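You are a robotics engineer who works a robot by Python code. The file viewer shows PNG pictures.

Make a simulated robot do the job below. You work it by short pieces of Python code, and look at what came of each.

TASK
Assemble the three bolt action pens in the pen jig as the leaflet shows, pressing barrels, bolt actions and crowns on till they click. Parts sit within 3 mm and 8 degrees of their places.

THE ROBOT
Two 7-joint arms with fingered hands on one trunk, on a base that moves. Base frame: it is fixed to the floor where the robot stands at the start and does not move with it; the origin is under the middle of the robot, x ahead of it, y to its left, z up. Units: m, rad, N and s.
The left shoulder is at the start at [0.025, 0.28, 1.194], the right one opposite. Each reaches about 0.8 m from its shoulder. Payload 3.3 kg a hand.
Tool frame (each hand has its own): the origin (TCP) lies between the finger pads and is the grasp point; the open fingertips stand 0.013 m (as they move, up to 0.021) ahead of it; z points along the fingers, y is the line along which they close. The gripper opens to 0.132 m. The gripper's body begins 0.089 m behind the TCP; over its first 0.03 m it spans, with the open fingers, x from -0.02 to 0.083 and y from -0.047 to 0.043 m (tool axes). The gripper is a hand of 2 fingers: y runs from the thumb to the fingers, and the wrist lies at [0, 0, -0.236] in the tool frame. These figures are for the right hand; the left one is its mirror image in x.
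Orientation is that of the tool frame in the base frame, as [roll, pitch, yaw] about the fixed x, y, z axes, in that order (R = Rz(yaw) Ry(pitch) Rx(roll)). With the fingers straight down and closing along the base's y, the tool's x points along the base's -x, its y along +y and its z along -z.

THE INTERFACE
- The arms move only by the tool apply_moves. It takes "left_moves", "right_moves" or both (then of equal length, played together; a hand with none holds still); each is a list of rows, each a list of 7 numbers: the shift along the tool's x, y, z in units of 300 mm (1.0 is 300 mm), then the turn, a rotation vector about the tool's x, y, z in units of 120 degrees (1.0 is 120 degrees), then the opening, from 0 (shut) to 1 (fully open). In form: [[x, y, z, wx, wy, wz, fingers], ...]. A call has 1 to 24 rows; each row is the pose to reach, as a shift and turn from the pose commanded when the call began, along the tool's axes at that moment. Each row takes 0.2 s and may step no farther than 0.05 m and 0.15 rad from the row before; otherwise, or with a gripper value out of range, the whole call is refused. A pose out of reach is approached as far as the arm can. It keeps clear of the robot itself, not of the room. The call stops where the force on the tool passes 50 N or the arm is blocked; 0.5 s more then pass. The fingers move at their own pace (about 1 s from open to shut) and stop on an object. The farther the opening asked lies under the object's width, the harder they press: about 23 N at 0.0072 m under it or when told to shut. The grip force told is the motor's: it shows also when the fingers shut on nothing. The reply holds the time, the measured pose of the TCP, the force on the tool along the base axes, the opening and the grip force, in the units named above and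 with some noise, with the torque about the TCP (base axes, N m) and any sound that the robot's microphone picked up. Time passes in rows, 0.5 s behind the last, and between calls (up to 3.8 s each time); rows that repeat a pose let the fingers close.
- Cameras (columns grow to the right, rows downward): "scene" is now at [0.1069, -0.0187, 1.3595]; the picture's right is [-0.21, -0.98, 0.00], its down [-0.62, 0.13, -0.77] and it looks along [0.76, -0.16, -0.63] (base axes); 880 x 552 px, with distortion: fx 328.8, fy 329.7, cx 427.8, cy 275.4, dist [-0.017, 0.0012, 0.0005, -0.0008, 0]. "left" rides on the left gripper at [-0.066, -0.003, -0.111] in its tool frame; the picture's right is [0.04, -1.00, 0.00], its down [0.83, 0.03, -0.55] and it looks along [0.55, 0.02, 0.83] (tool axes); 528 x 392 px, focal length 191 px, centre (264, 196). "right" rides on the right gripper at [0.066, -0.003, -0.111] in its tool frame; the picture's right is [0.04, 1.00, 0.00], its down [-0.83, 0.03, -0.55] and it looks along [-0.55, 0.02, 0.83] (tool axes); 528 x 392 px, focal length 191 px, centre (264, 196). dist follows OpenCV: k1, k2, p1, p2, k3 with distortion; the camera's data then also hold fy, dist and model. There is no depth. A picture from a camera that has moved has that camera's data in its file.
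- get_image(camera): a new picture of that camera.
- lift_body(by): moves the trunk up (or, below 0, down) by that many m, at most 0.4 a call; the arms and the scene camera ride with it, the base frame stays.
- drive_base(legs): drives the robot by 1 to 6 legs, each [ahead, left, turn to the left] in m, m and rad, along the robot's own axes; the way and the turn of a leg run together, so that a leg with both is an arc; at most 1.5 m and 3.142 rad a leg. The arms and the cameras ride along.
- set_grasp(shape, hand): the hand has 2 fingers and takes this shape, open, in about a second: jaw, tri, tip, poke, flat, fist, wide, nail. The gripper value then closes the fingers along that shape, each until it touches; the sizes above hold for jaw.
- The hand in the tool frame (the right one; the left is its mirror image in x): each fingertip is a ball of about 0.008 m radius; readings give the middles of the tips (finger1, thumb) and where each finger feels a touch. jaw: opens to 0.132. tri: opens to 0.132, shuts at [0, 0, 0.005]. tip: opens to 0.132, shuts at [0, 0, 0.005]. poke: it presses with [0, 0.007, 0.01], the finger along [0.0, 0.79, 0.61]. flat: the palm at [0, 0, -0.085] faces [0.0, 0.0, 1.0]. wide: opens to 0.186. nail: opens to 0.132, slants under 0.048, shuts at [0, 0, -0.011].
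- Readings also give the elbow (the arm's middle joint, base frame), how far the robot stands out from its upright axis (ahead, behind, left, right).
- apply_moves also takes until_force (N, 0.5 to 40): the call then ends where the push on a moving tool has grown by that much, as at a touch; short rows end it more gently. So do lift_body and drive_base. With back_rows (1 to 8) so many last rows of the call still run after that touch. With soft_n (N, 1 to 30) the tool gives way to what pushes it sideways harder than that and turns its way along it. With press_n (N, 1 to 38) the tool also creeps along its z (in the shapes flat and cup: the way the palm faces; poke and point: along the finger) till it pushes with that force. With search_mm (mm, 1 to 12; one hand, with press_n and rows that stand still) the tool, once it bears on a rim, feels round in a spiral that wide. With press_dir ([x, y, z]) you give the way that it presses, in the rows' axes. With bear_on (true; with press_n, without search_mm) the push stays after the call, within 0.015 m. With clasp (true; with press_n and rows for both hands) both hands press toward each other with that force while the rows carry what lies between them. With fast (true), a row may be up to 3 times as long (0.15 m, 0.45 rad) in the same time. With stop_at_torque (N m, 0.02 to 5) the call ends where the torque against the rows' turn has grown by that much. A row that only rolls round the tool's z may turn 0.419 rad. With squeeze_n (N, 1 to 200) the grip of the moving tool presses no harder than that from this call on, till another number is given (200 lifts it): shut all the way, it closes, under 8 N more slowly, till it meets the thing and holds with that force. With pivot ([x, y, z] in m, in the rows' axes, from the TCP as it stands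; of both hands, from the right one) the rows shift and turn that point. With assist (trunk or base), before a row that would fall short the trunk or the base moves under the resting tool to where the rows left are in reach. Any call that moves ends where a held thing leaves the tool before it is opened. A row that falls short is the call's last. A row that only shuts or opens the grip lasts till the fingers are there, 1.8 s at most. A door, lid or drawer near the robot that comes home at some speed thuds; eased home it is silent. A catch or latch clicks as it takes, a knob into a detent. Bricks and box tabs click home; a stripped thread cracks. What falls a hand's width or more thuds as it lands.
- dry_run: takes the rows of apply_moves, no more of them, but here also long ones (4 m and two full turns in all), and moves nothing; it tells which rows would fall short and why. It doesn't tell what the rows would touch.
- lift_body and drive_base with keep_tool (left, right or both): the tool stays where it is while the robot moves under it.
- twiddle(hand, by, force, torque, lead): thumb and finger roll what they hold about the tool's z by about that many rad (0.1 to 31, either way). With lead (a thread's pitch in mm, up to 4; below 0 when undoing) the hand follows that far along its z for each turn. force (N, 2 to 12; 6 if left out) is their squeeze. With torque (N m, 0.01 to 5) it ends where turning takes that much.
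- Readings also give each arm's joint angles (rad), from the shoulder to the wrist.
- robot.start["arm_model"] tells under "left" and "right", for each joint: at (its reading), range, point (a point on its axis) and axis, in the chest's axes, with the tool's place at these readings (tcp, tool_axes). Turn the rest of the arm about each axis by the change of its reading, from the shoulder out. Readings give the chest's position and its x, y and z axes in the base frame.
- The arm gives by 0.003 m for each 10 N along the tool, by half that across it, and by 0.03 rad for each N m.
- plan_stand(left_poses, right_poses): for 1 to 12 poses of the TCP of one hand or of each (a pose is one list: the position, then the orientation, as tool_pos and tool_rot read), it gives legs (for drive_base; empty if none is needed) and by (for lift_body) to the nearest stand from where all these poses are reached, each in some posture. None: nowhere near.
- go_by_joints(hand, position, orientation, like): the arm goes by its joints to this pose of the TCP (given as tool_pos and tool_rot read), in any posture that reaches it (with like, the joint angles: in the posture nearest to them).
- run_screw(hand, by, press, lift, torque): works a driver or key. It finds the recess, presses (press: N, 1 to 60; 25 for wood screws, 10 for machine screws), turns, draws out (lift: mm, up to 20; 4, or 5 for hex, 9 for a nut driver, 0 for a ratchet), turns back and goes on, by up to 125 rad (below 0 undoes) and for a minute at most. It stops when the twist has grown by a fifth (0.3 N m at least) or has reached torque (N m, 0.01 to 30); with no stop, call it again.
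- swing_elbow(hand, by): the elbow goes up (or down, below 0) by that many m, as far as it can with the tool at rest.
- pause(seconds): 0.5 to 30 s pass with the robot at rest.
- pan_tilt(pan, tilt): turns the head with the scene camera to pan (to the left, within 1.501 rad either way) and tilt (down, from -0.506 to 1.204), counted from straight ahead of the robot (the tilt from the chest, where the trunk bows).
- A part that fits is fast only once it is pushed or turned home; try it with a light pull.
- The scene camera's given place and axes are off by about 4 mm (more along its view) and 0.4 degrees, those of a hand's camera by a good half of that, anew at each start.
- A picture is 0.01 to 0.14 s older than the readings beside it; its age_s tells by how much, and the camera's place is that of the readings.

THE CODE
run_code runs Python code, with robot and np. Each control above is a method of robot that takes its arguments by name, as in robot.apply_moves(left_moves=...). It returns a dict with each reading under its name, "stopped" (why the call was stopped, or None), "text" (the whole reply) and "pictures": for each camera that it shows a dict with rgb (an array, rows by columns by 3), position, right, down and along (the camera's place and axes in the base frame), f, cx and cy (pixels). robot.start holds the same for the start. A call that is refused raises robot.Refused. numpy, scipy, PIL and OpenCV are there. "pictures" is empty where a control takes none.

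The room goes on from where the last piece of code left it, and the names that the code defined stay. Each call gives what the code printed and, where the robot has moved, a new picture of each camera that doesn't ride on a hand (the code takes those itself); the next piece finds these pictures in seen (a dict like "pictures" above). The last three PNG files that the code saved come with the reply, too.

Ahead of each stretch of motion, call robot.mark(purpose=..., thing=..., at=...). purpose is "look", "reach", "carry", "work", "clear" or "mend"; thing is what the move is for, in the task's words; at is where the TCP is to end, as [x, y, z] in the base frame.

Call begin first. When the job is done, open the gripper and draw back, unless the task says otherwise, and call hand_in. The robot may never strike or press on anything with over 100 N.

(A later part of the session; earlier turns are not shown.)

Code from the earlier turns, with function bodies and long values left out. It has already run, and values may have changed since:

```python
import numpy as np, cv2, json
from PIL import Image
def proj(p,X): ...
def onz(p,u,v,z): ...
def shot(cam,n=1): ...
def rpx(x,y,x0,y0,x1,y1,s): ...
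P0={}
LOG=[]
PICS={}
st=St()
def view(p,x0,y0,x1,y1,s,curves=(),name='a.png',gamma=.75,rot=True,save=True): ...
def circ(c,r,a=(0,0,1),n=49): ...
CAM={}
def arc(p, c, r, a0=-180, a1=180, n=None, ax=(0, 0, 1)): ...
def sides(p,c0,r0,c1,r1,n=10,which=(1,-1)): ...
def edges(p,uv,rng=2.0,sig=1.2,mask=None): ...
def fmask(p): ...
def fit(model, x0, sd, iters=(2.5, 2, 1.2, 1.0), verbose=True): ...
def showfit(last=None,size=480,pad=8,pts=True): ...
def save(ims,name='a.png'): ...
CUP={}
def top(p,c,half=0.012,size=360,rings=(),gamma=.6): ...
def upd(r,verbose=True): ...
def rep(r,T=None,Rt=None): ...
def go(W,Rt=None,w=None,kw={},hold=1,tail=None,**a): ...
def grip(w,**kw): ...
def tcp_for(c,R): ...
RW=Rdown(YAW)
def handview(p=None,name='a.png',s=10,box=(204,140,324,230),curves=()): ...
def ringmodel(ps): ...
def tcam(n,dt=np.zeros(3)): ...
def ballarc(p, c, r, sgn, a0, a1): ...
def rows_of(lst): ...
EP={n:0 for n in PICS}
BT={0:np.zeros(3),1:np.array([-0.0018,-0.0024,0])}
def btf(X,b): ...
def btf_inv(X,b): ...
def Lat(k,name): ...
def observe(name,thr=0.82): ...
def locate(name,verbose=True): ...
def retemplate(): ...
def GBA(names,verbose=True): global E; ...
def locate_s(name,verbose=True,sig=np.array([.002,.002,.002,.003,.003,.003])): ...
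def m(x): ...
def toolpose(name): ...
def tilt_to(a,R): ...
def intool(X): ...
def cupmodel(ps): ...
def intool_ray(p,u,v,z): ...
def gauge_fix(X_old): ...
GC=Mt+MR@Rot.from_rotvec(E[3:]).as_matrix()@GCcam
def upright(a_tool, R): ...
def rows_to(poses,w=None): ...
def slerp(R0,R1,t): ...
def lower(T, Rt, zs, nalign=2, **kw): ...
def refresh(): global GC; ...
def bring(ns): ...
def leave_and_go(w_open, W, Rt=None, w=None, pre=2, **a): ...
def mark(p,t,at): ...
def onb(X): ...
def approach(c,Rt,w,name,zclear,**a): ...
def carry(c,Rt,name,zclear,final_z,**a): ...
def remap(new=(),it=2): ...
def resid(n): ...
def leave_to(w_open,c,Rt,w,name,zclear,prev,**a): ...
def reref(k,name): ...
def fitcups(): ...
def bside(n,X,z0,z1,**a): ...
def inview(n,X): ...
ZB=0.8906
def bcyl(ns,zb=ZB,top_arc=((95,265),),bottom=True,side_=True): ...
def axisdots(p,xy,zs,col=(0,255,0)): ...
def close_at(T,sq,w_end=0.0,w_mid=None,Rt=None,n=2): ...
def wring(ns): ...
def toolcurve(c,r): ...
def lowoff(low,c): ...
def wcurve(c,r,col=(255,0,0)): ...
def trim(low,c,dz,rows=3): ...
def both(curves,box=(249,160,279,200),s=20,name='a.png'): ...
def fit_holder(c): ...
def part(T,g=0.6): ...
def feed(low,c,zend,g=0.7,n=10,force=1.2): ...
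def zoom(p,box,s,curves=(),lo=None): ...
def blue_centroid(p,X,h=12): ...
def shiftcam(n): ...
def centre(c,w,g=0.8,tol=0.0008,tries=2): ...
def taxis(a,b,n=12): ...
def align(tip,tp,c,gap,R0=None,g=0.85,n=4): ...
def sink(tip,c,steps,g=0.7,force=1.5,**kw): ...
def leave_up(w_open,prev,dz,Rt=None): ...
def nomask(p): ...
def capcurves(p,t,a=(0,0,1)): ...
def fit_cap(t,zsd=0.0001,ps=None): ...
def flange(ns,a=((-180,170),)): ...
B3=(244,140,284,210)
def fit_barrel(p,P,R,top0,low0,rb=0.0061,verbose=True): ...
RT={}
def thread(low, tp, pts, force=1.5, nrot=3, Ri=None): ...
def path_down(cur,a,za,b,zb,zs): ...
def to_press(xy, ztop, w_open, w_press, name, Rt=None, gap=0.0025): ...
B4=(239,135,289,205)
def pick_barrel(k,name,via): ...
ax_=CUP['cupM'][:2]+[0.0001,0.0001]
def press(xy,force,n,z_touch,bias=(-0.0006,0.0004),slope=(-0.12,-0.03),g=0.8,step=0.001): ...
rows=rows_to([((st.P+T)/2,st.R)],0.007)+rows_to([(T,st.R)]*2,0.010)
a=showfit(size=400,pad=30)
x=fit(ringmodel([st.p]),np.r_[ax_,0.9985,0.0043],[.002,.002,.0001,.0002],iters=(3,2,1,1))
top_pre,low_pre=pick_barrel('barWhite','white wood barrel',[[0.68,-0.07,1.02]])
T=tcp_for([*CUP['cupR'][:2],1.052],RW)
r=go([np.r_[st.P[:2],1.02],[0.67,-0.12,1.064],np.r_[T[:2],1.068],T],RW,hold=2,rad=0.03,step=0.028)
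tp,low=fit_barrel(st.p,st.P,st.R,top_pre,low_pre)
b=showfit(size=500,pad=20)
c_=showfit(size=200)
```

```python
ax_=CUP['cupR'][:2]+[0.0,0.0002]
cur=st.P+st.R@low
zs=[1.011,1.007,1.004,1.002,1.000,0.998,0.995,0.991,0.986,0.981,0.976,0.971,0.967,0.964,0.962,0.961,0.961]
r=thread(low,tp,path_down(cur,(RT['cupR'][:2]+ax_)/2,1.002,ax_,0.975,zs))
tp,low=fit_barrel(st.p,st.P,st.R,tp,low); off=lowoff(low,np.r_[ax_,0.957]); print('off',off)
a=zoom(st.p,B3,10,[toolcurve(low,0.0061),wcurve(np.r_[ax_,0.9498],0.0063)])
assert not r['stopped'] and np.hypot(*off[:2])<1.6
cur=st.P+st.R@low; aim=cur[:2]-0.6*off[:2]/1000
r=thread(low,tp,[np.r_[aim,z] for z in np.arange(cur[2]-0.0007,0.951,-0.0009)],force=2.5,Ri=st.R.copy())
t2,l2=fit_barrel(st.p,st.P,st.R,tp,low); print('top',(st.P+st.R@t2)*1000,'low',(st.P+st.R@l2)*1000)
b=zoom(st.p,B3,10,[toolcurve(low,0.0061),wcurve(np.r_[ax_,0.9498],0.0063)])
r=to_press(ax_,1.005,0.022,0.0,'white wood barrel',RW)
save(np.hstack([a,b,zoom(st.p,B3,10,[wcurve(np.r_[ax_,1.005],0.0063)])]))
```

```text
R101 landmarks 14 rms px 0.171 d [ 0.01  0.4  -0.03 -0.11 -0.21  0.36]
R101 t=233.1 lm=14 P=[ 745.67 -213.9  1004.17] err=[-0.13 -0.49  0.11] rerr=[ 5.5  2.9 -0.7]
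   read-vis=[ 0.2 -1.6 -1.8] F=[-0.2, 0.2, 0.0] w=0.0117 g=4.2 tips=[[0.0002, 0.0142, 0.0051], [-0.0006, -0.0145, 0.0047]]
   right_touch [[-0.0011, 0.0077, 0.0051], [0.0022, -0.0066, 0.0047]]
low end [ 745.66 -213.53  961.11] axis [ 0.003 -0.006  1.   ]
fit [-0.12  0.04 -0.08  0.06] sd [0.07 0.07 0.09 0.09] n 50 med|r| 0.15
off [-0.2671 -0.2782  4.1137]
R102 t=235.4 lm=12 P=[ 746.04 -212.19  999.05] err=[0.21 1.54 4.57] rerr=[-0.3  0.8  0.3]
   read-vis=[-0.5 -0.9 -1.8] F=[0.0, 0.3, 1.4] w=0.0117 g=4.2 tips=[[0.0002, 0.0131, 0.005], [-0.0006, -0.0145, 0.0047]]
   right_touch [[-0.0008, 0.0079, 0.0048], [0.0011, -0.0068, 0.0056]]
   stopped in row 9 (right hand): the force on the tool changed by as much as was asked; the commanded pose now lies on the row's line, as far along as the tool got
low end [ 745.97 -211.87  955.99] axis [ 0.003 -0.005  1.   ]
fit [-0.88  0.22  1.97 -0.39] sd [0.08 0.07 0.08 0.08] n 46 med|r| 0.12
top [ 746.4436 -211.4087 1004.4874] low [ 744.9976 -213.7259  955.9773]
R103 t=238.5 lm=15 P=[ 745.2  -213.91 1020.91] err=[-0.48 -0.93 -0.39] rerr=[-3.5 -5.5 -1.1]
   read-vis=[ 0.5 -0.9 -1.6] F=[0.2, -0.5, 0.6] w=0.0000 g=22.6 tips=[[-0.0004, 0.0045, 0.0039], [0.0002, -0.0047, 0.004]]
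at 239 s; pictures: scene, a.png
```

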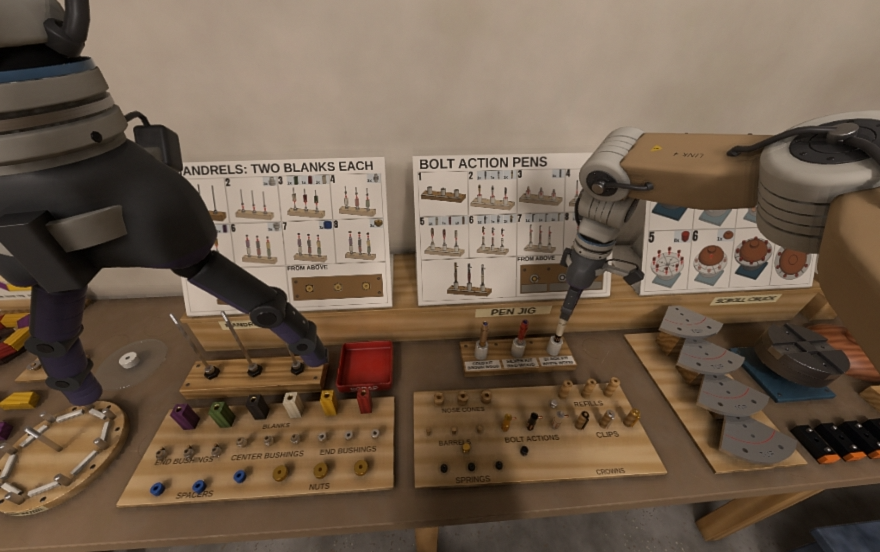

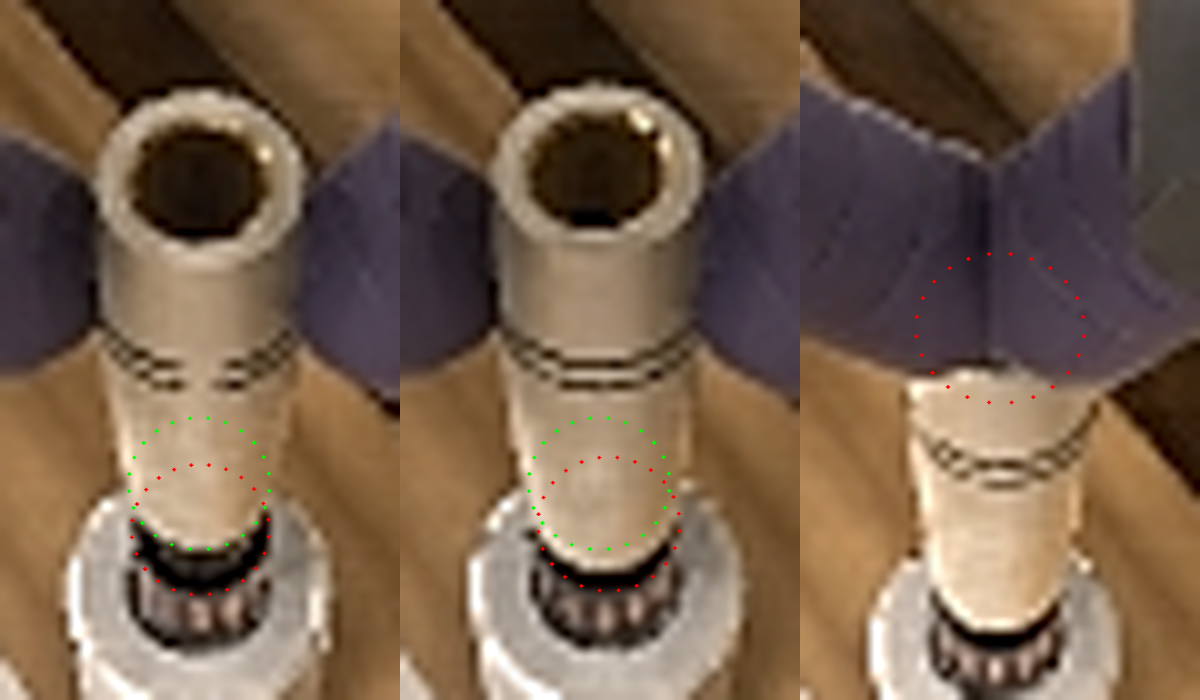

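```python
import inspect
print(st.name, st.P, st.w, ax_)
print(st.R.round(3))
zt=0.9985+0.006
cur=[wcurve(np.r_[ax_[:2],zt],0.0063),wcurve(np.r_[ax_[:2],zt],0.0043,(0,255,0)),axisdots(st.p,ax_,np.arange(0.935,1.005,0.005),(0,0,255))]
both(cur,box=(239,135,289,205),s=12)
```

```text
R103 [ 0.7452 -0.2139  1.0209] 0.0 [ 0.7459 -0.2133]
[[-0.644 -0.765  0.005]
 [-0.765  0.644 -0.004]
 [-0.001 -0.006 -1.   ]]
at 239 s; pictures: a.png
```

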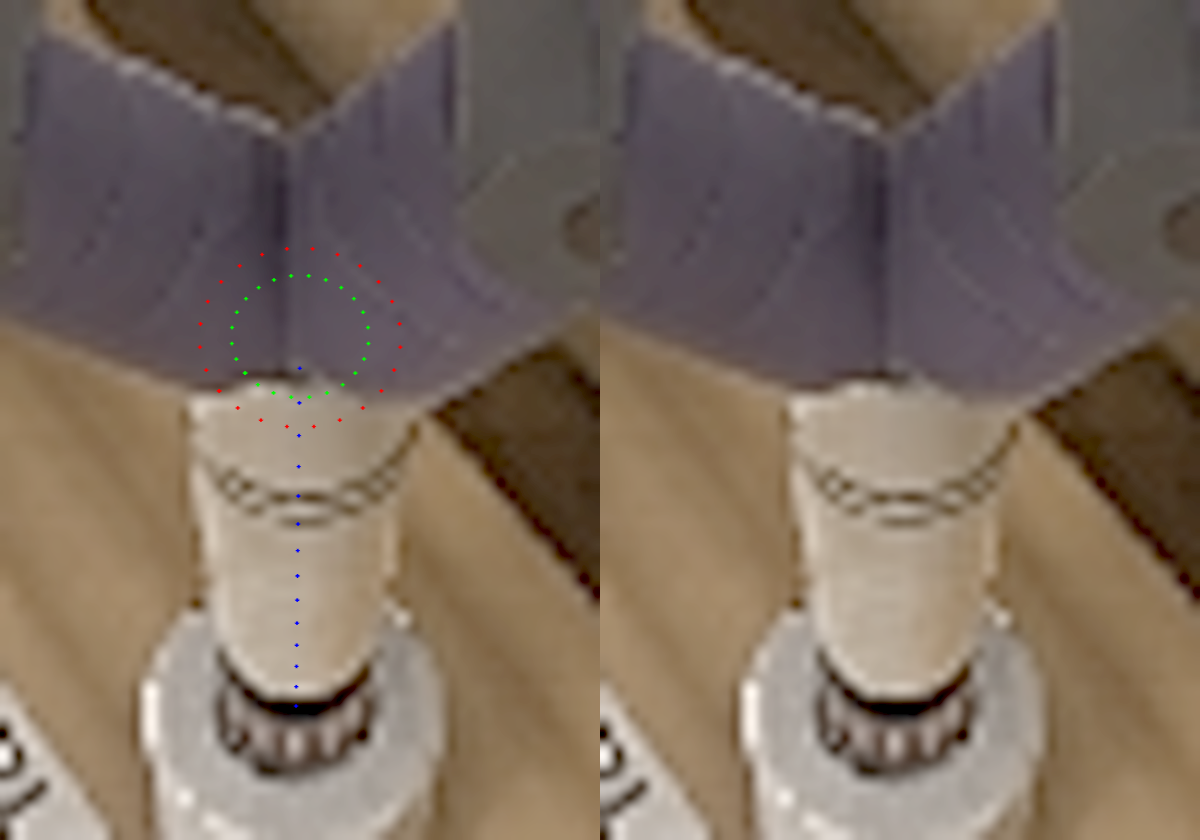

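```python
ims=[]
for n in ['R98','R99','R100','R101','R102','R103']:
    ims.append(view(CAM[n],239,135,289,215,5,save=False,gamma=.7))
save(np.hstack(ims))
for l in LOG[-8:]: print(l['name'],(l['vP']*1000).round(1),l['w'],l['F'])
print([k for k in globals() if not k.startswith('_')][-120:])
```

```text
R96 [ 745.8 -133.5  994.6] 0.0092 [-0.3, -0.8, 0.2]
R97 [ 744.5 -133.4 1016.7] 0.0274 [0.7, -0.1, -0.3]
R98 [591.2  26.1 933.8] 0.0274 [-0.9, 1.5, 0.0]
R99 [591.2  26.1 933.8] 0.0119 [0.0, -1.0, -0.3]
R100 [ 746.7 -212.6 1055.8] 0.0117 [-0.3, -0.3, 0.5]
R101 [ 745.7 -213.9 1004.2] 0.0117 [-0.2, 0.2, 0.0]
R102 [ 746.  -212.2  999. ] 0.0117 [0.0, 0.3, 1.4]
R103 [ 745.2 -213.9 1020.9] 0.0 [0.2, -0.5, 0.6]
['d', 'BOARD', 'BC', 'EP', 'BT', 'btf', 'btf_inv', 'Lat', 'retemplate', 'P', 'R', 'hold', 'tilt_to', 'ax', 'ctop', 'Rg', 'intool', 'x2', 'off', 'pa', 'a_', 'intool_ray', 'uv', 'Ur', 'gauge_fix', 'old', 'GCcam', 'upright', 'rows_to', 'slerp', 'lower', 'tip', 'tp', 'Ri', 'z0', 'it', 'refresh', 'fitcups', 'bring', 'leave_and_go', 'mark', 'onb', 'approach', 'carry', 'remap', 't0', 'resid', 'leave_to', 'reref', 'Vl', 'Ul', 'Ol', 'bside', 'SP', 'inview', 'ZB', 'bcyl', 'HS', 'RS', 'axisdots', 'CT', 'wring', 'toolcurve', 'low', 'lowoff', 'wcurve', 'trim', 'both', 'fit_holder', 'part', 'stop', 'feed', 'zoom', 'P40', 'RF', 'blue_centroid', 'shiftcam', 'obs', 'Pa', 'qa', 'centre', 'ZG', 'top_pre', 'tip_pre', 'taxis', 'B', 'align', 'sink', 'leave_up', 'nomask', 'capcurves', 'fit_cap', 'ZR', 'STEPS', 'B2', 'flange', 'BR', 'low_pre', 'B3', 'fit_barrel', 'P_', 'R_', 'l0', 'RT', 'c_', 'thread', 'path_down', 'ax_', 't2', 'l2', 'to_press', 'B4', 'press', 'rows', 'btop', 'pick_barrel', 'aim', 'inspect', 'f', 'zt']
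at 239 s; pictures: a.png
```

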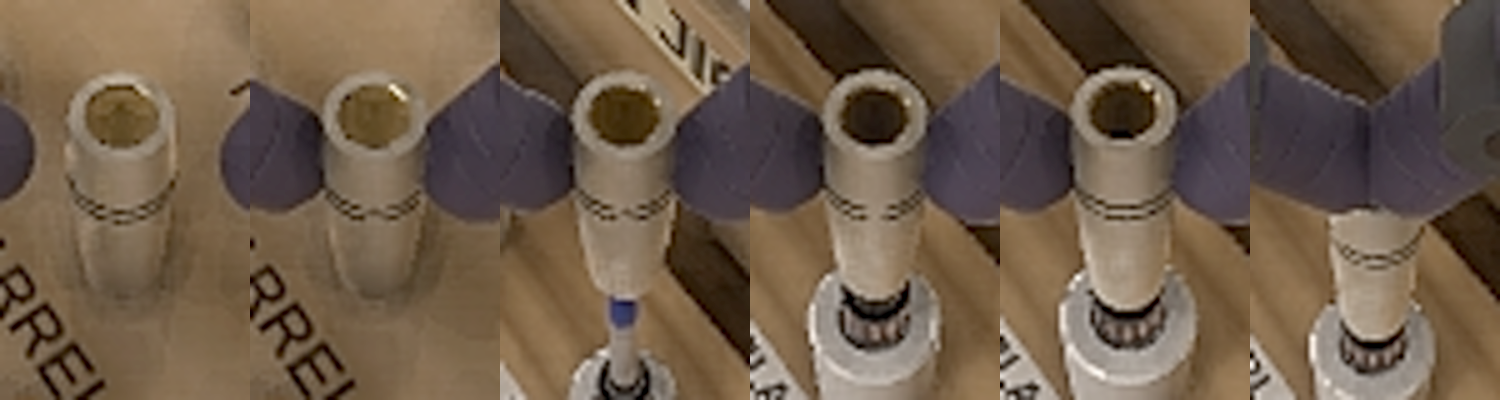

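```python
p2=CAM['R102']; p3=CAM['R103']
x=fit(ringmodel([p2]),[0.7465,-0.212,1.0045,0.0043],[.002,.002,.0002,.0003]); print(x)
print(st.P, low, tp if 'tp' in globals() else None, t2, l2)
def ringpts(p,box):
    x0,y0,x1,y1=box; g=cv2.cvtColor(p['rgb'],cv2.COLOR_RGB2GRAY).astype(float)
    out=[]
    for u in range(x0,x1):
        col=g[y0:y1,u]; base=np.median(np.sort(col)[len(col)//2:]); wgt=np.clip(base-col-8,0,None)
        if wgt.sum()>20: out.append((u,y0+(wgt*np.arange(len(col))).sum()/wgt.sum(),wgt.sum()))
    return np.array(out)
a2=ringpts(p2,(258,168,270,180)); a3=ringpts(p3,(258,158,270,170))
print(a2.round(2)); print(a3.round(2))
save(np.hstack([view(p2,239,135,289,215,10,[(a2[:,:2],(0,255,0),'dots')],save=False),view(p3,239,135,289,215,10,[(a3[:,:2],(0,255,0),'dots')],save=False)]))
```

```text
fit [ 746.56 -211.11 1004.51    4.55] sd [0.1  0.12 0.2  0.05] n 30 med|r| 0.11
[ 0.7466 -0.2111  1.0045  0.0045]
[ 0.7452 -0.2139  1.0209] [-0.0001  0.0001  0.0431] [-0.0001  0.     -0.0054] [-0.0009  0.0002 -0.0054] [ 0.002  -0.0004  0.0431]
[[258.   173.4  121.  ]
 [259.   173.32  71.  ]
 [260.   172.89 122.5 ]
 [261.   172.77 175.  ]
 [262.   172.78 199.  ]
 [263.   172.46 127.  ]
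 [264.   171.97 153.  ]
 [265.   172.57 177.  ]
 [266.   172.   151.  ]
 [267.   171.96 138.  ]
 [268.   173.85  72.  ]
 [269.   173.77 132.  ]]
[[258.   163.81  59.  ]
 [259.   163.09  85.  ]
 [260.   163.1   89.  ]
 [261.   162.28  74.  ]
 [262.   162.31 121.  ]
 [263.   163.04 162.  ]
 [264.   162.46 114.5 ]
 [265.   162.46 108.  ]
 [266.   163.05  46.  ]
 [267.   162.62  80.  ]
 [268.   163.45 104.  ]
 [269.   164.09 123.5 ]]
at 239 s; pictures: a.png
```

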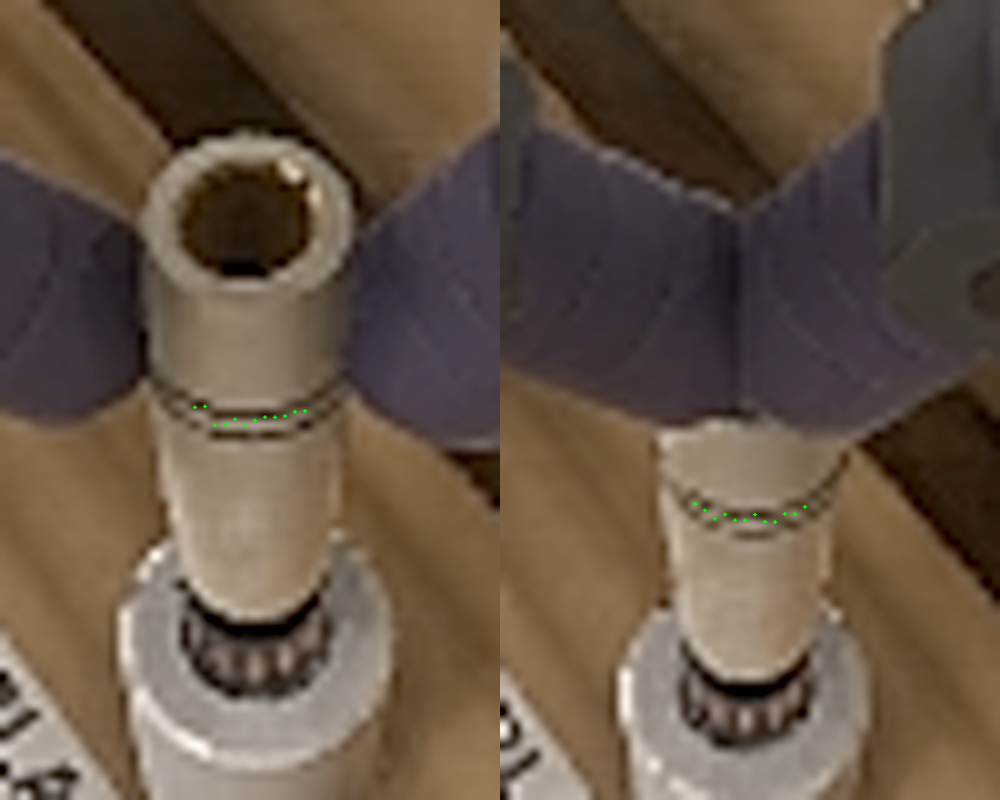

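```python
topW=x[:3].copy(); botW=np.array([0.7459,-0.2133,0.956]); a=(topW-botW)/np.linalg.norm(topW-botW)
def ringcurve(p,topW,d,r=0.0067):
    a=(topW-botW)/np.linalg.norm(topW-botW); return proj(p,arc(p,topW-a*d,r,-80,80,17,ax=a))
for d in np.arange(0.012,0.024,0.001): print(round(d,3),ringcurve(p2,topW,d)[8].round(2),ringcurve(p3,topW,d)[8].round(2))
d=0.0175
cs=lambda p,t:[(ringcurve(p,t,d),(0,255,0),'dots'),(proj(p,arc(p,t,0.0045,-180,180,24,ax=a)),(255,0,0),'dots'),(proj(p,arc(p,t,0.0063,-180,180,24,ax=a)),(255,0,0),'dots')]
save(np.hstack([view(p2,244,135,284,195,14,cs(p2,topW),save=False),view(p3,244,135,284,195,14,cs(p3,topW),save=False)]))
```

```text
0.012 [263.28 174.45] [264.09 163.82]
0.013 [263.25 173.72] [264.08 163.25]
0.014 [263.22 173.01] [264.06 162.68]
0.015 [263.19 172.3 ] [264.04 162.12]
0.016 [263.16 171.6 ] [264.02 161.57]
0.017 [263.13 170.91] [264.01 161.02]
0.018 [263.1  170.23] [263.99 160.47]
0.019 [263.07 169.55] [263.97 159.94]
0.02 [263.04 168.89] [263.95 159.4 ]
0.021 [263.01 168.23] [263.94 158.88]
0.022 [262.98 167.58] [263.92 158.36]
0.023 [262.95 166.93] [263.9  157.84]
at 239 s; pictures: a.png
```

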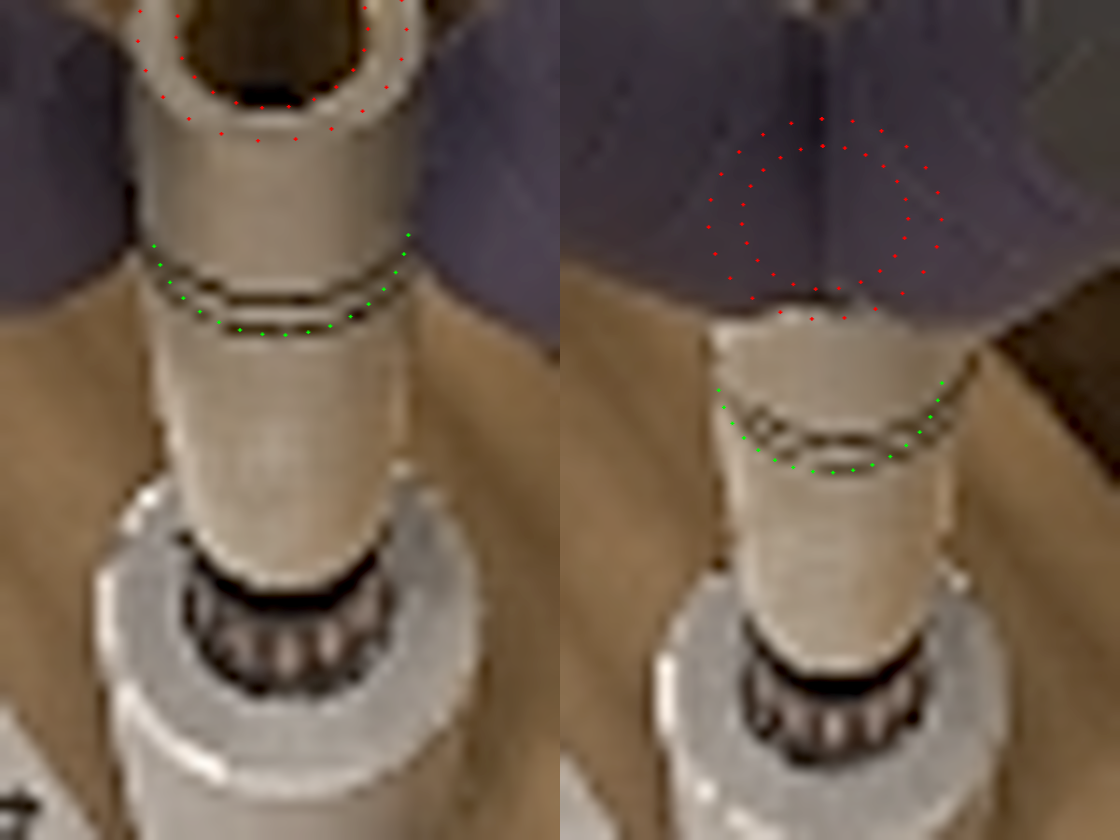

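```python
def press2(xy0,xy,force,n,z_touch,bias=(-0.0003,0.0003),slope=(-0.09,-0.02),step=0.001,dr=(0.001,0.005)):
    T0=tcp_for([xy0[0],xy0[1],0],st.R)[:2]; T1=tcp_for([xy[0]+bias[0],xy[1]+bias[1],0],st.R)[:2]; poses=[]
    for i in range(n):
        z=st.P[2]-step*(i+1); t=min(1,(i+1)/2); e=max(0,z_touch-z); u=np.clip((e-dr[0])/(dr[1]-dr[0]),0,1)
        poses.append((np.r_[st.P[:2]+(T0-st.P[:2])*t+(T1-T0)*u+np.array(slope)*e,z],st.R))
    r=robot.apply_moves(right_moves=rows_to(poses),until_force=force); upd(r); rep(r); print('   off',((st.P+st.R@GC)[:2]-xy)*1000); return r
r=press2(np.array([0.7471,-0.2120]),ax_,19,22,1.017)
print(r['stopped'])
both([axisdots(st.p,ax_,np.arange(0.935,1.0,0.005),(0,0,255))],box=(239,135,289,205),s=12)
```

```text
R104 t=242.7 lm=16 P=[ 746.73 -212.48 1013.64]
   read-vis=[-1.1 -0.8 -3.3] F=[-1.2, 0.4, 2.5] w=0.0000 g=22.9 tips=[[-0.0004, 0.0045, 0.0039], [0.0002, -0.0047, 0.004]]
   heard: snap | stopped in row 18 (right hand): the force on the tool changed by as much as was asked; the commanded pose now lies on the row's line, as far along as the tool got
   off [1.0911 0.4824]
stopped in row 18 (right hand): the force on the tool changed by as much as was asked; the commanded pose now lies on the row's line, as far along as the tool got
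at 243 s; pictures: scene, a.png
```

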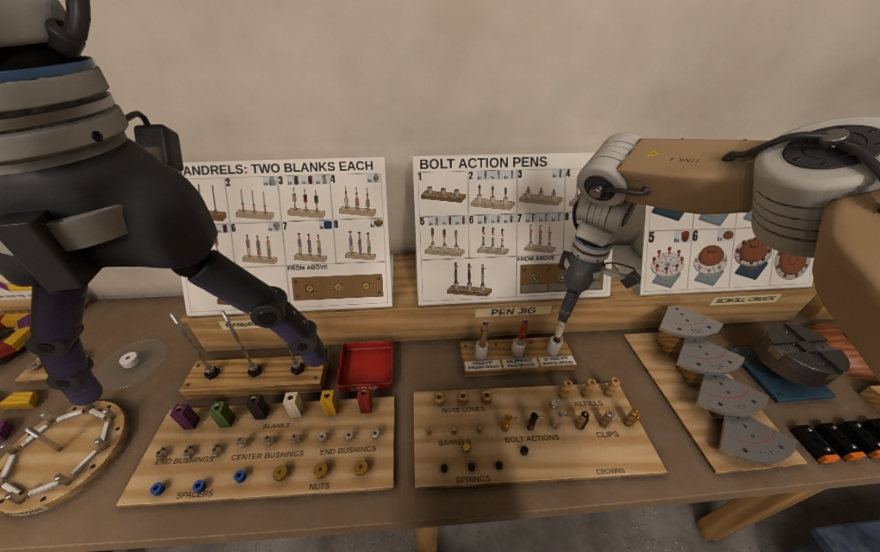

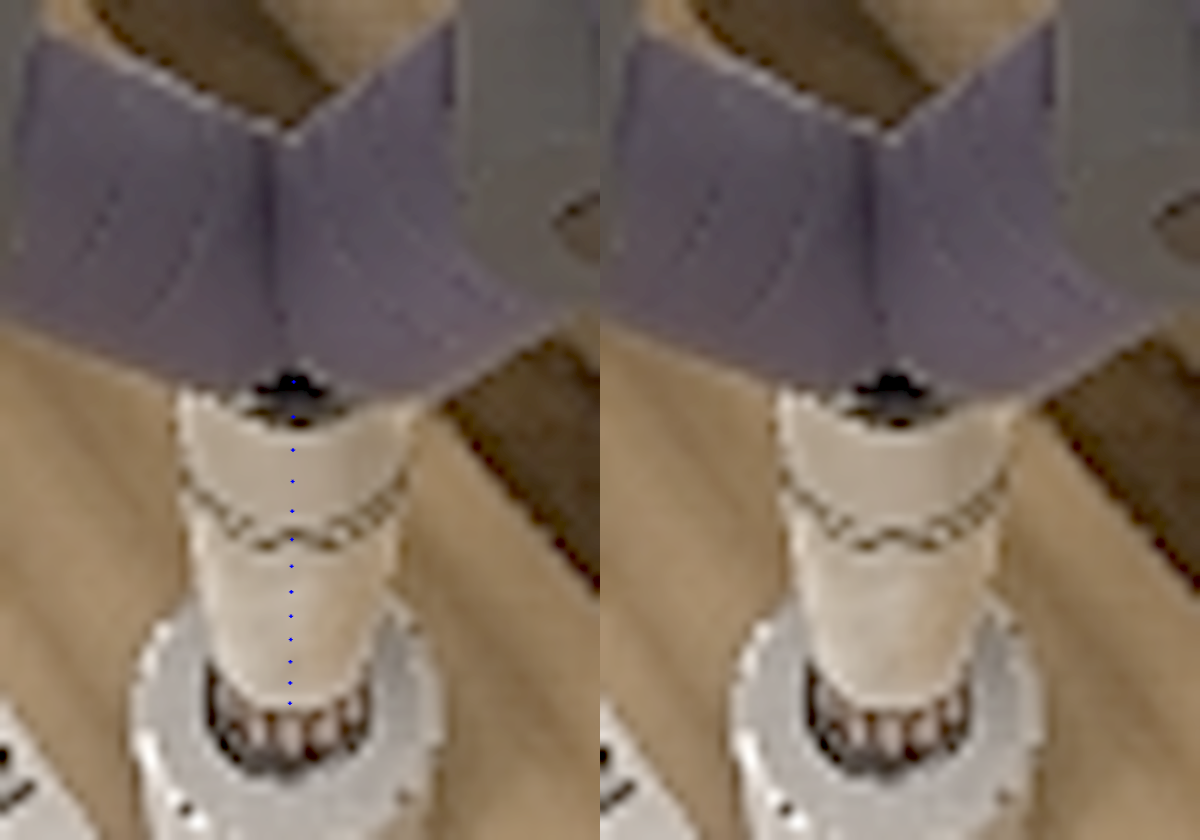

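```python
upd(robot.pause(seconds=0.5)) if False else None
PICS['T1']=shot('right',3); pt=locate('T1'); print(toolpose('T1')[0])
botW=np.array([0.7459,-0.2133,0.950])
ims=[]
for off in [(0,0),(0.001,0.001)]:
    t=np.array([0.7459+off[0],-0.2133+off[1],0.9985]); a=(t-botW)/np.linalg.norm(t-botW)
    ims.append(view(pt,244,135,284,195,14,cs(pt,t),save=False))
save(np.hstack(ims),'b.png')
print({k:v for k,v in P0.items()})
ims=[]
for k in ['boltG','boltK','boltS']:
    X=P0[k]+[0,0.0013,0.002]
    row=[]
    for n in CAM:
        if n in EP and n.startswith('R') and inview(n,X):
            p=CAM[n]; Xw=btf(X,BT[EP[n]]); d=p['position']-Xw
            row.append((n,round(np.linalg.norm(d)*1000),round(np.degrees(np.arctan2(d[1],d[0]))),round(np.degrees(np.arcsin(d[2]/np.linalg.norm(d))))))
    print(k,row)
```

```text
T1 landmarks 15 rms px 0.096 d [ 0.12  0.05 -0.77  0.26 -1.82  0.91]
[ 0.7467 -0.2125  1.0136]
{'cupL': array([ 0.7479, -0.0551,  0.9344]), 'cupM': array([ 0.7474, -0.1356,  0.9337]), 'cupR': array([ 0.7462, -0.2152,  0.934 ]), 'noseS': array([0.6539, 0.0479, 0.9463]), 'noseG': array([0.6519, 0.0022, 0.9469]), 'noseK': array([ 0.6499, -0.0438,  0.946 ]), 'barRed': array([0.5944, 0.0726, 0.9403]), 'barWhite': array([0.5929, 0.0271, 0.9381]), 'barBrown': array([ 0.5907, -0.0187,  0.9397]), 'ref1': array([ 0.6452, -0.1956,  0.986 ]), 'ref2': array([ 0.6435, -0.2421,  0.9854]), 'ref3': array([ 0.6418, -0.2884,  0.9855]), 'clipK': array([ 0.5847, -0.2033,  0.9305]), 'clipS': array([ 0.5838, -0.2509,  0.9283]), 'clipG': array([ 0.5824, -0.2981,  0.9269]), 'crG': array([0.5612, 0.0094, 0.9003]), 'crK': array([ 0.5481, -0.0882,  0.8995]), 'crS': array([ 0.6279, -0.1712,  0.899 ]), 'sp1': array([0.5341, 0.0509, 0.9082]), 'sp2': array([0.5324, 0.0054, 0.9106]), 'sp3':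 array([ 0.5303, -0.0404,  0.9116]), 'boltG': array([ 0.5892, -0.0647,  0.9392]), 'boltK': array([ 0.5881, -0.1111,  0.9382]), 'boltS': array([ 0.5862, -0.1568,  0.9382]), 'hG': array([ 0.5886, -0.0785,  0.93  ]), 'hK': array([ 0.5869, -0.1234,  0.9305]), 'hS': array([ 0.5854, -0.1703,  0.9302]), 'bBL': array([0.681 , 0.096 , 0.8867]), 'bFL': array([0.5107, 0.1017, 0.8876]), 'bFR': array([ 0.4966, -0.3163,  0.8908]), 'scr1': array([ 0.7748, -0.0279,  0.8984]), 'scr2': array([ 0.7737, -0.0959,  0.8997]), 'scr3': array([ 0.773 , -0.177 ,  0.8983])}
boltG [('R1', 332, -175, 79), ('R2', 331, -175, 79), ('R3', 201, 93, 72), ('R4', 147, 33, 80), ('R14', 95, -42, 86), ('R15', 94, -41, 85), ('R16', 94, -42, 85), ('R22', 234, -44, 43), ('R24', 216, -46, 37), ('R25', 118, -56, 72), ('R26', 117, -57, 70), ('R27', 282, -59, 34), ('R29', 269, -60, 29), ('R30', 172, 143, 30), ('R31', 171, 142, 30), ('R37', 155, 159, 35), ('R38', 153, 159, 34), ('R43', 146, -180, 35), ('R44', 147, -180, 36), ('R49', 230, -86, 38), ('R50', 230, -86, 38), ('R51', 231, -85, 38), ('R52', 231, -85, 38), ('R53', 252, -19, 59), ('R54', 248, -19, 59), ('R58', 267, -87, 32), ('R59', 268, -86, 32), ('R60', 268, -86, 32), ('R61', 275, -46, 52), ('R62', 273, -44, 50), ('R63', 272, -45, 50), ('R64', 233, -45, 41), ('R65', 249, -45, 45), ('R66', 310, -87, 27), ('R67', 308, -87, 27), ('R68', 309, -87, 27), ('R69', 309, -87, 27), ('R70', 319, -59, 43), ('R71', 315, -59, 42), ('R72', 281, -59, 33), ('R73', 297, -59, 37), ('R74', 110, -173, 69), ('R75', 110, -173, 69), ('R76', 260, -19, 61), ('R90', 281, -46, 54), ('R91', 242, -45, 45), ('R92', 239, -45, 44), ('R93', 256, -45, 49), ('R94', 249, -45, 47), ('R95', 236, -46, 44), ('R96', 236, -46, 44), ('R97', 251, -46, 48), ('R98', 117, 132, 63), ('R99', 117, 132, 63), ('R100',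 324, -59, 44), ('R101', 291, -60, 37), ('R102', 287, -59, 36), ('R103', 300, -60, 39), ('R104', 295, -59, 38)]
boltK [('R1', 335, 146, 77), ('R2', 334, 147, 77), ('R3', 221, 91, 60), ('R22', 215, -31, 49), ('R24', 195, -33, 43), ('R27', 252, -52, 39), ('R29', 237, -53, 34), ('R37', 174, 142, 31), ('R38', 173, 142, 31), ('R43', 153, 159, 34), ('R44', 154, 159, 35), ('R49', 196, -84, 46), ('R50', 196, -84, 46), ('R51', 198, -83, 46), ('R52', 198, -83, 46), ('R58', 230, -85, 38), ('R59', 231, -85, 38), ('R60', 231, -85, 38), ('R61', 259, -32, 57), ('R62', 257, -31, 55), ('R63', 256, -32, 55), ('R64', 213, -32, 46), ('R65', 231, -32, 50), ('R66', 270, -86, 32), ('R67', 268, -86, 32), ('R68', 269, -87, 32), ('R69', 269, -87, 32), ('R70', 293, -52, 48), ('R71', 289, -52, 47), ('R72', 252, -51, 38), ('R73', 268, -52, 42), ('R74', 118, 132, 62), ('R75', 118, 132, 62), ('R90', 266, -32, 59), ('R91', 224, -31, 50), ('R92', 221, -32, 50), ('R93', 239, -31, 54), ('R94', 232, -31, 53), ('R95', 217, -33, 50), ('R96', 217, -32, 49), ('R97', 234, -32, 53), ('R100', 299, -52, 49), ('R101', 262, -52, 42), ('R102', 258, -52, 41), ('R103', 273, -52, 45), ('R104', 267, -52, 44)]
boltS [('R1', 343, 124, 72), ('R2', 342, 125, 72), ('R3', 247, 90, 51), ('R27', 228, -42, 45), ('R29', 211, -42, 39), ('R43', 171, 142, 30), ('R44', 172, 142, 31), ('R49', 168, -80, 57), ('R50', 168, -80, 57), ('R51', 170, -78, 57), ('R52', 170, -78, 57), ('R58', 196, -83, 46), ('R59', 197, -82, 46), ('R60', 197, -82, 46), ('R66', 233, -85, 37), ('R67', 231, -85, 38), ('R68', 232, -85, 38), ('R69', 232, -85, 38), ('R70', 272, -42, 53), ('R71', 268, -41, 52), ('R72', 227, -41, 43), ('R73', 245, -41, 47), ('R100', 279, -41, 54), ('R101', 239, -42, 47), ('R102', 235, -41, 46), ('R103', 251, -42, 50), ('R104', 245, -41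, 49)]
at 243 s; pictures: b.png
```

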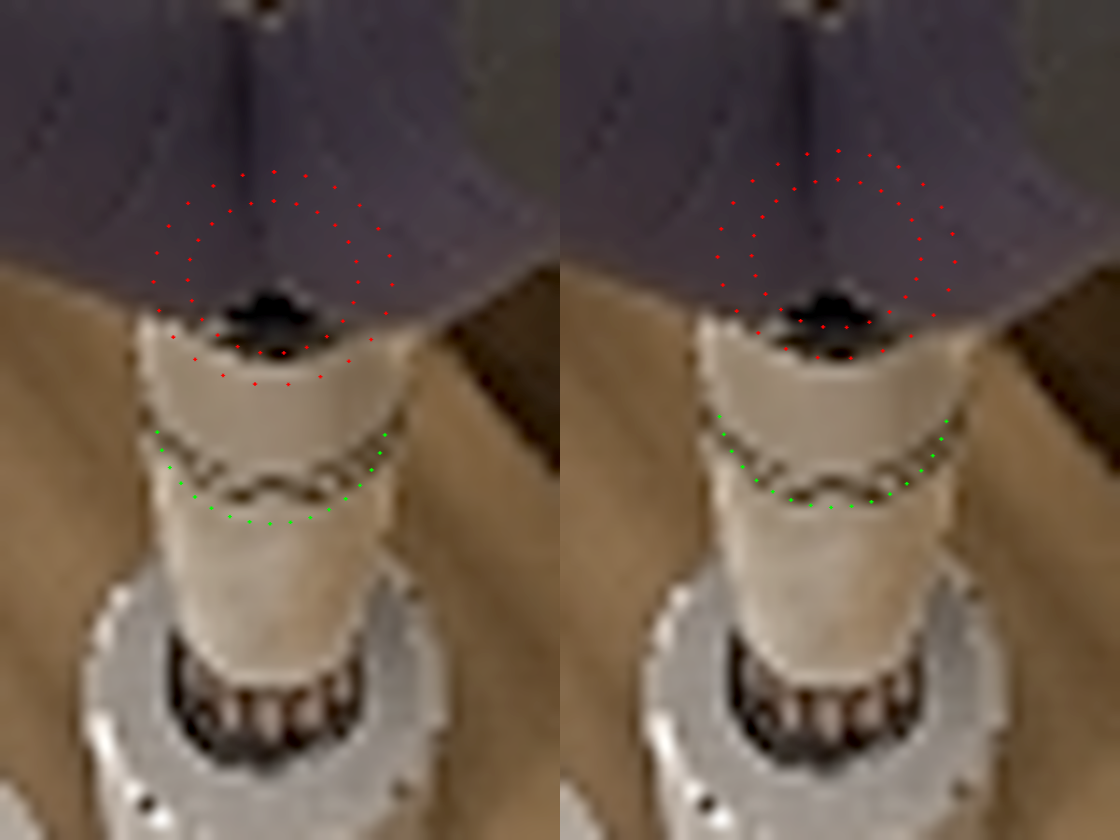

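```python
XG=P0['boltG']+[0,0.0013,0.002]; XK=P0['boltK']+[0,0.0013,0.002]; XS=P0['boltS']+[0,0.0013,0.002]
kw=dict(half=0.02,res=0.00012)
r1=np.hstack([bside(n,XG,0.885,0.95,**kw) for n in ['R43','R37','R30','R24']])
r2=np.hstack([bside(n,XK,0.885,0.95,**kw) for n in ['R43','R37','R24','R49']])
save([r1,r2],'a.png')
r3=np.hstack([bside(n,XS,0.885,0.95,**kw) for n in ['R43','R29','R58','R49']])
save(r3,'b.png')
```

```text
at 243 s; pictures: a.png, b.png
```

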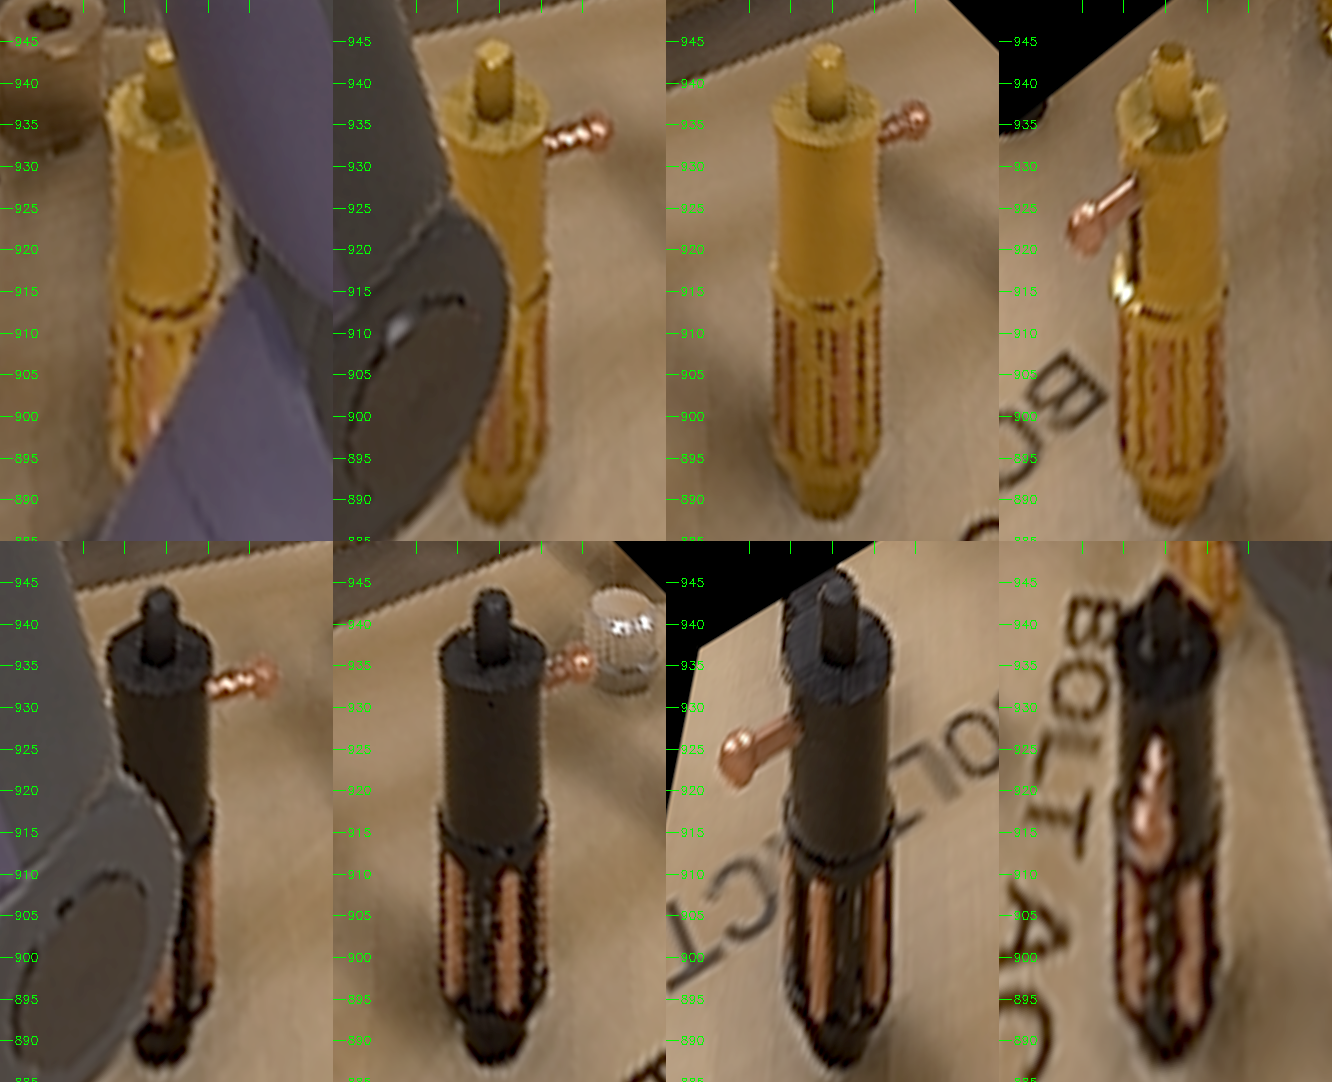

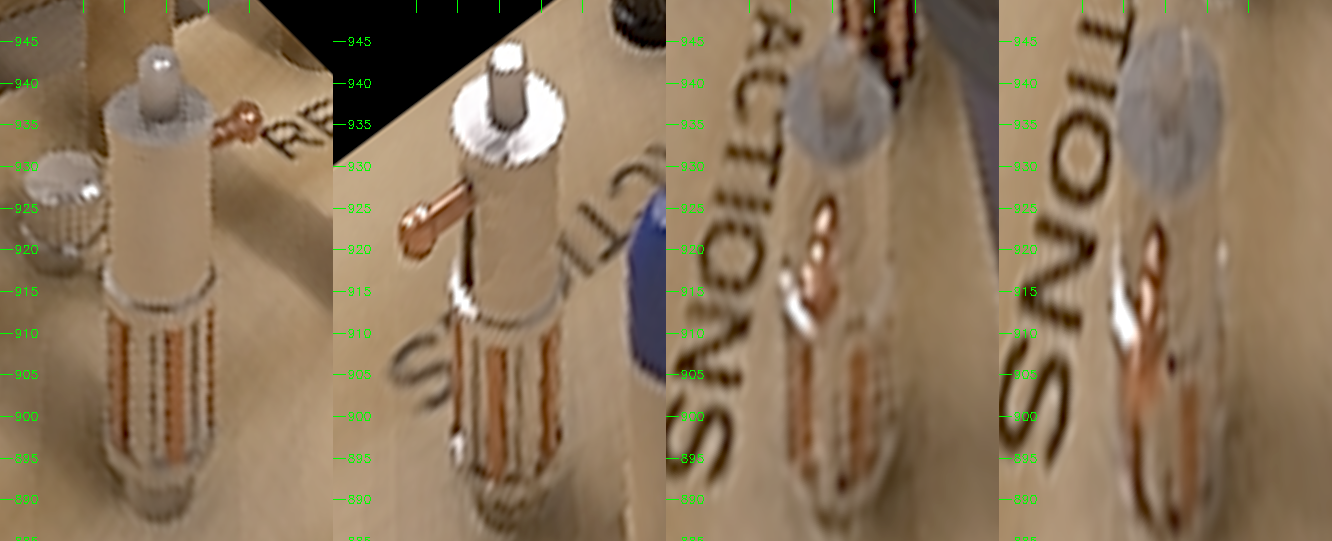

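```python
def bolt_model(ns):
    # x: cx,cy,z shoulder,r body, z pin top, r pin, r spigot
    def m(x):
        out=[]
        for n in ns:
            p=CAM[n]; c=btf(x[:3],BT[EP[n]]); b=np.r_[c[:2],ZB]; t=np.r_[c[:2],x[4]]
            out+=[(p,arc(p,c,x[3],-130,130,20))]
            out+=[(p,s) for s in sides(p,c-[0,0,0.016],x[3]-0.0002,c-[0,0,0.002],x[3]-0.0002,4)]
            out+=[(p,s) for s in sides(p,np.r_[c[:2],0.899],x[3],np.r_[c[:2],0.913],x[3],4)]
            out+=[(p,arc(p,t,x[5],110,250,6))]
            out+=[(p,arc(p,b,x[6],-70,70,8))]
        return out
    return m
BOLT={}
for k,X,ns in [('G',XG,['R30','R31','R24','R22','R74','R98','R14','R25']),('K',XK,['R37','R38','R24','R22','R49','R74','R64','R96']),('S',XS,['R43','R44','R29','R27','R49','R58','R102'])]:
    x=fit(bolt_model(ns),[X[0],X[1],0.936,0.0063,0.943,0.0022,0.004],[.002,.002,.002,.0005,.002,.0005,.0005],iters=(2,1.5,1,1))
    BOLT[k]=x
    Image.fromarray(showfit(size=190)).save('f%s.png'%k)
save([np.array(Image.open('f%s.png'%k)) for k in 'GKS'])
import os
```

```text
fit [589.74 -63.04 936.59   6.5  943.38   2.02   3.64] sd [0.02 0.02 0.04 0.01 0.07 0.05 0.05] n 372 med|r| 0.27
fit [ 588.17 -108.96  936.55    6.48  943.02    2.38    3.55] sd [0.02 0.02 0.03 0.01 0.11 0.09 0.03] n 380 med|r| 0.2
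fit [ 586.71 -154.8   936.51    6.52  943.58    1.74    3.75] sd [0.02 0.02 0.03 0.02 0.12 0.12 0.05] n 343 med|r| 0.19
at 243 s; pictures: fK.png, fS.png, a.png
```

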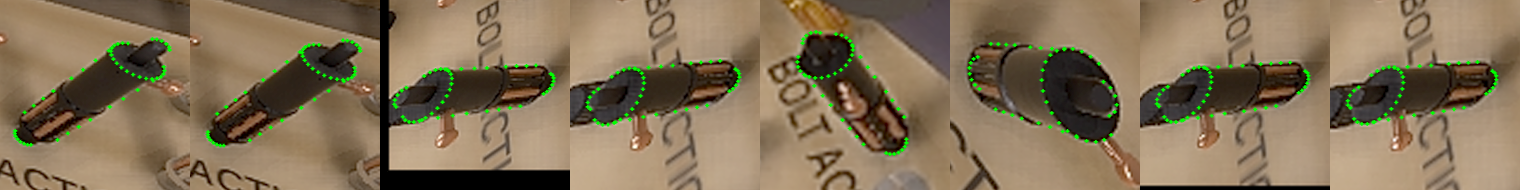

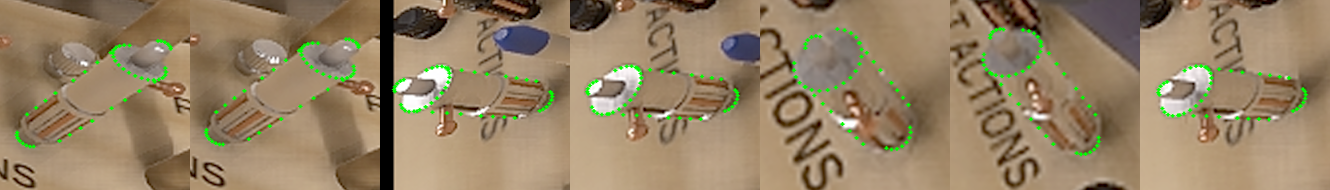

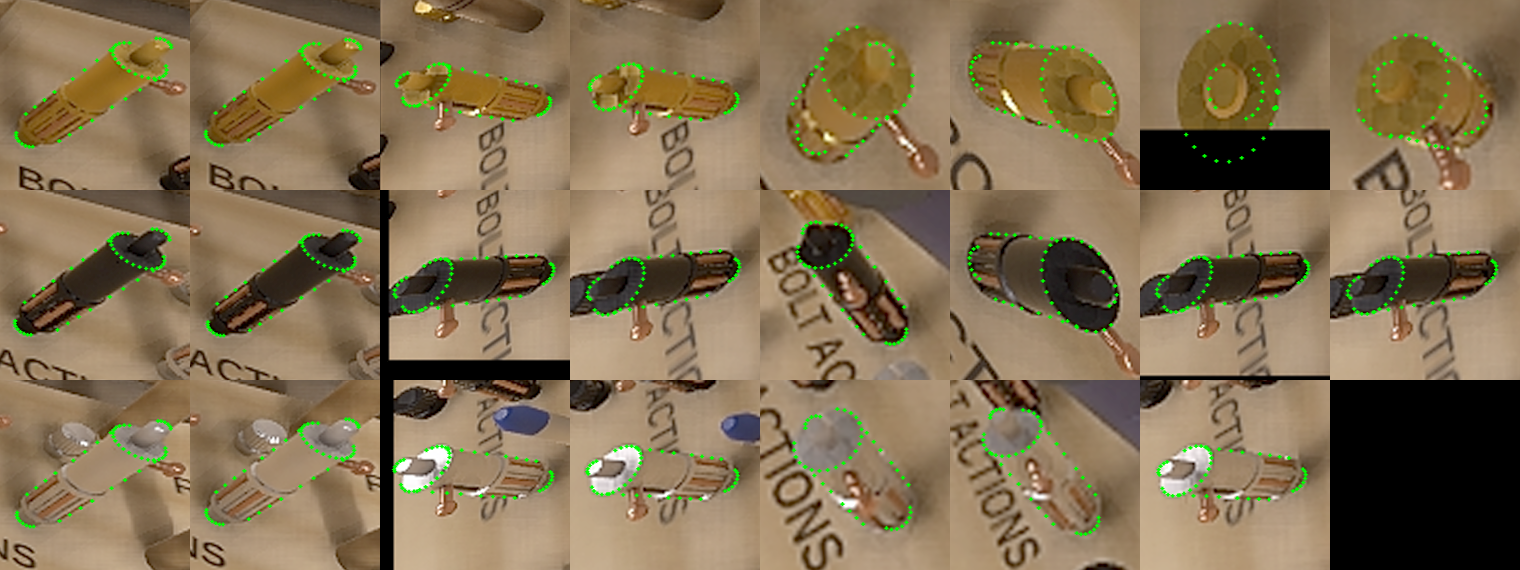

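```python
def sphere(p,c,r,away=None,span=130):
    d=np.array(c)-p['position']; d/=np.linalg.norm(d)
    if away is None: return circ(c,r,d,17)[:-1]
    u=np.array(away,float); u-=d*(u@d); u/=np.linalg.norm(u); v=np.cross(d,u); t=np.radians(np.linspace(-span,span,13))[:,None]
    return np.array(c)+r*(np.cos(t)*u+np.sin(t)*v)
def knob_model(ns):
    def m(x): return [(CAM[n],sphere(CAM[n],btf(x[:3],BT[EP[n]]),x[3],[0,-1,0],120)) for n in ns]
    return m
KN={}; ims=[]
for k,ns in [('G',['R30','R37','R24','R22','R74','R98','R64']),('K',['R43','R44','R24','R22','R74','R64','R96']),('S',['R43','R44','R29','R27','R72','R101','R102'])]:
    b=BOLT[k]
    x=fit(knob_model(ns),[b[0]-0.0005,b[1]-0.014,0.931,0.0023],[.002,.002,.002,.0005],iters=(2,1.5,1,1))
    KN[k]=x; d=x[:2]-b[:2]; print(k,'len',np.linalg.norm(d)*1000,'dir (board frame) from -y',np.degrees(np.arctan2(d[0],-d[1])))
    ims.append(showfit(size=190))
save(ims)
print(BT, st.ep)
```

```text
fit [589.31 -76.45 930.57   2.15] sd [0.03 0.04 0.04 0.02] n 91 med|r| 0.19
G len 13.418328517336862 dir (board frame) from -y -1.8133131744138422
fit [ 587.75 -122.31  930.7     2.25] sd [0.03 0.04 0.04 0.02] n 89 med|r| 0.17
K len 13.360633039337907 dir (board frame) from -y -1.7927987697095267
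fit [ 586.27 -168.42  930.51    2.14] sd [0.04 0.06 0.04 0.03] n 91 med|r| 0.19
S len 13.62343863266062 dir (board frame) from -y -1.8386597384156091
{0: array([0., 0., 0.]), 1: array([-0.0018, -0.0024,  0.0003])} 1
at 243 s; pictures: a.png
```

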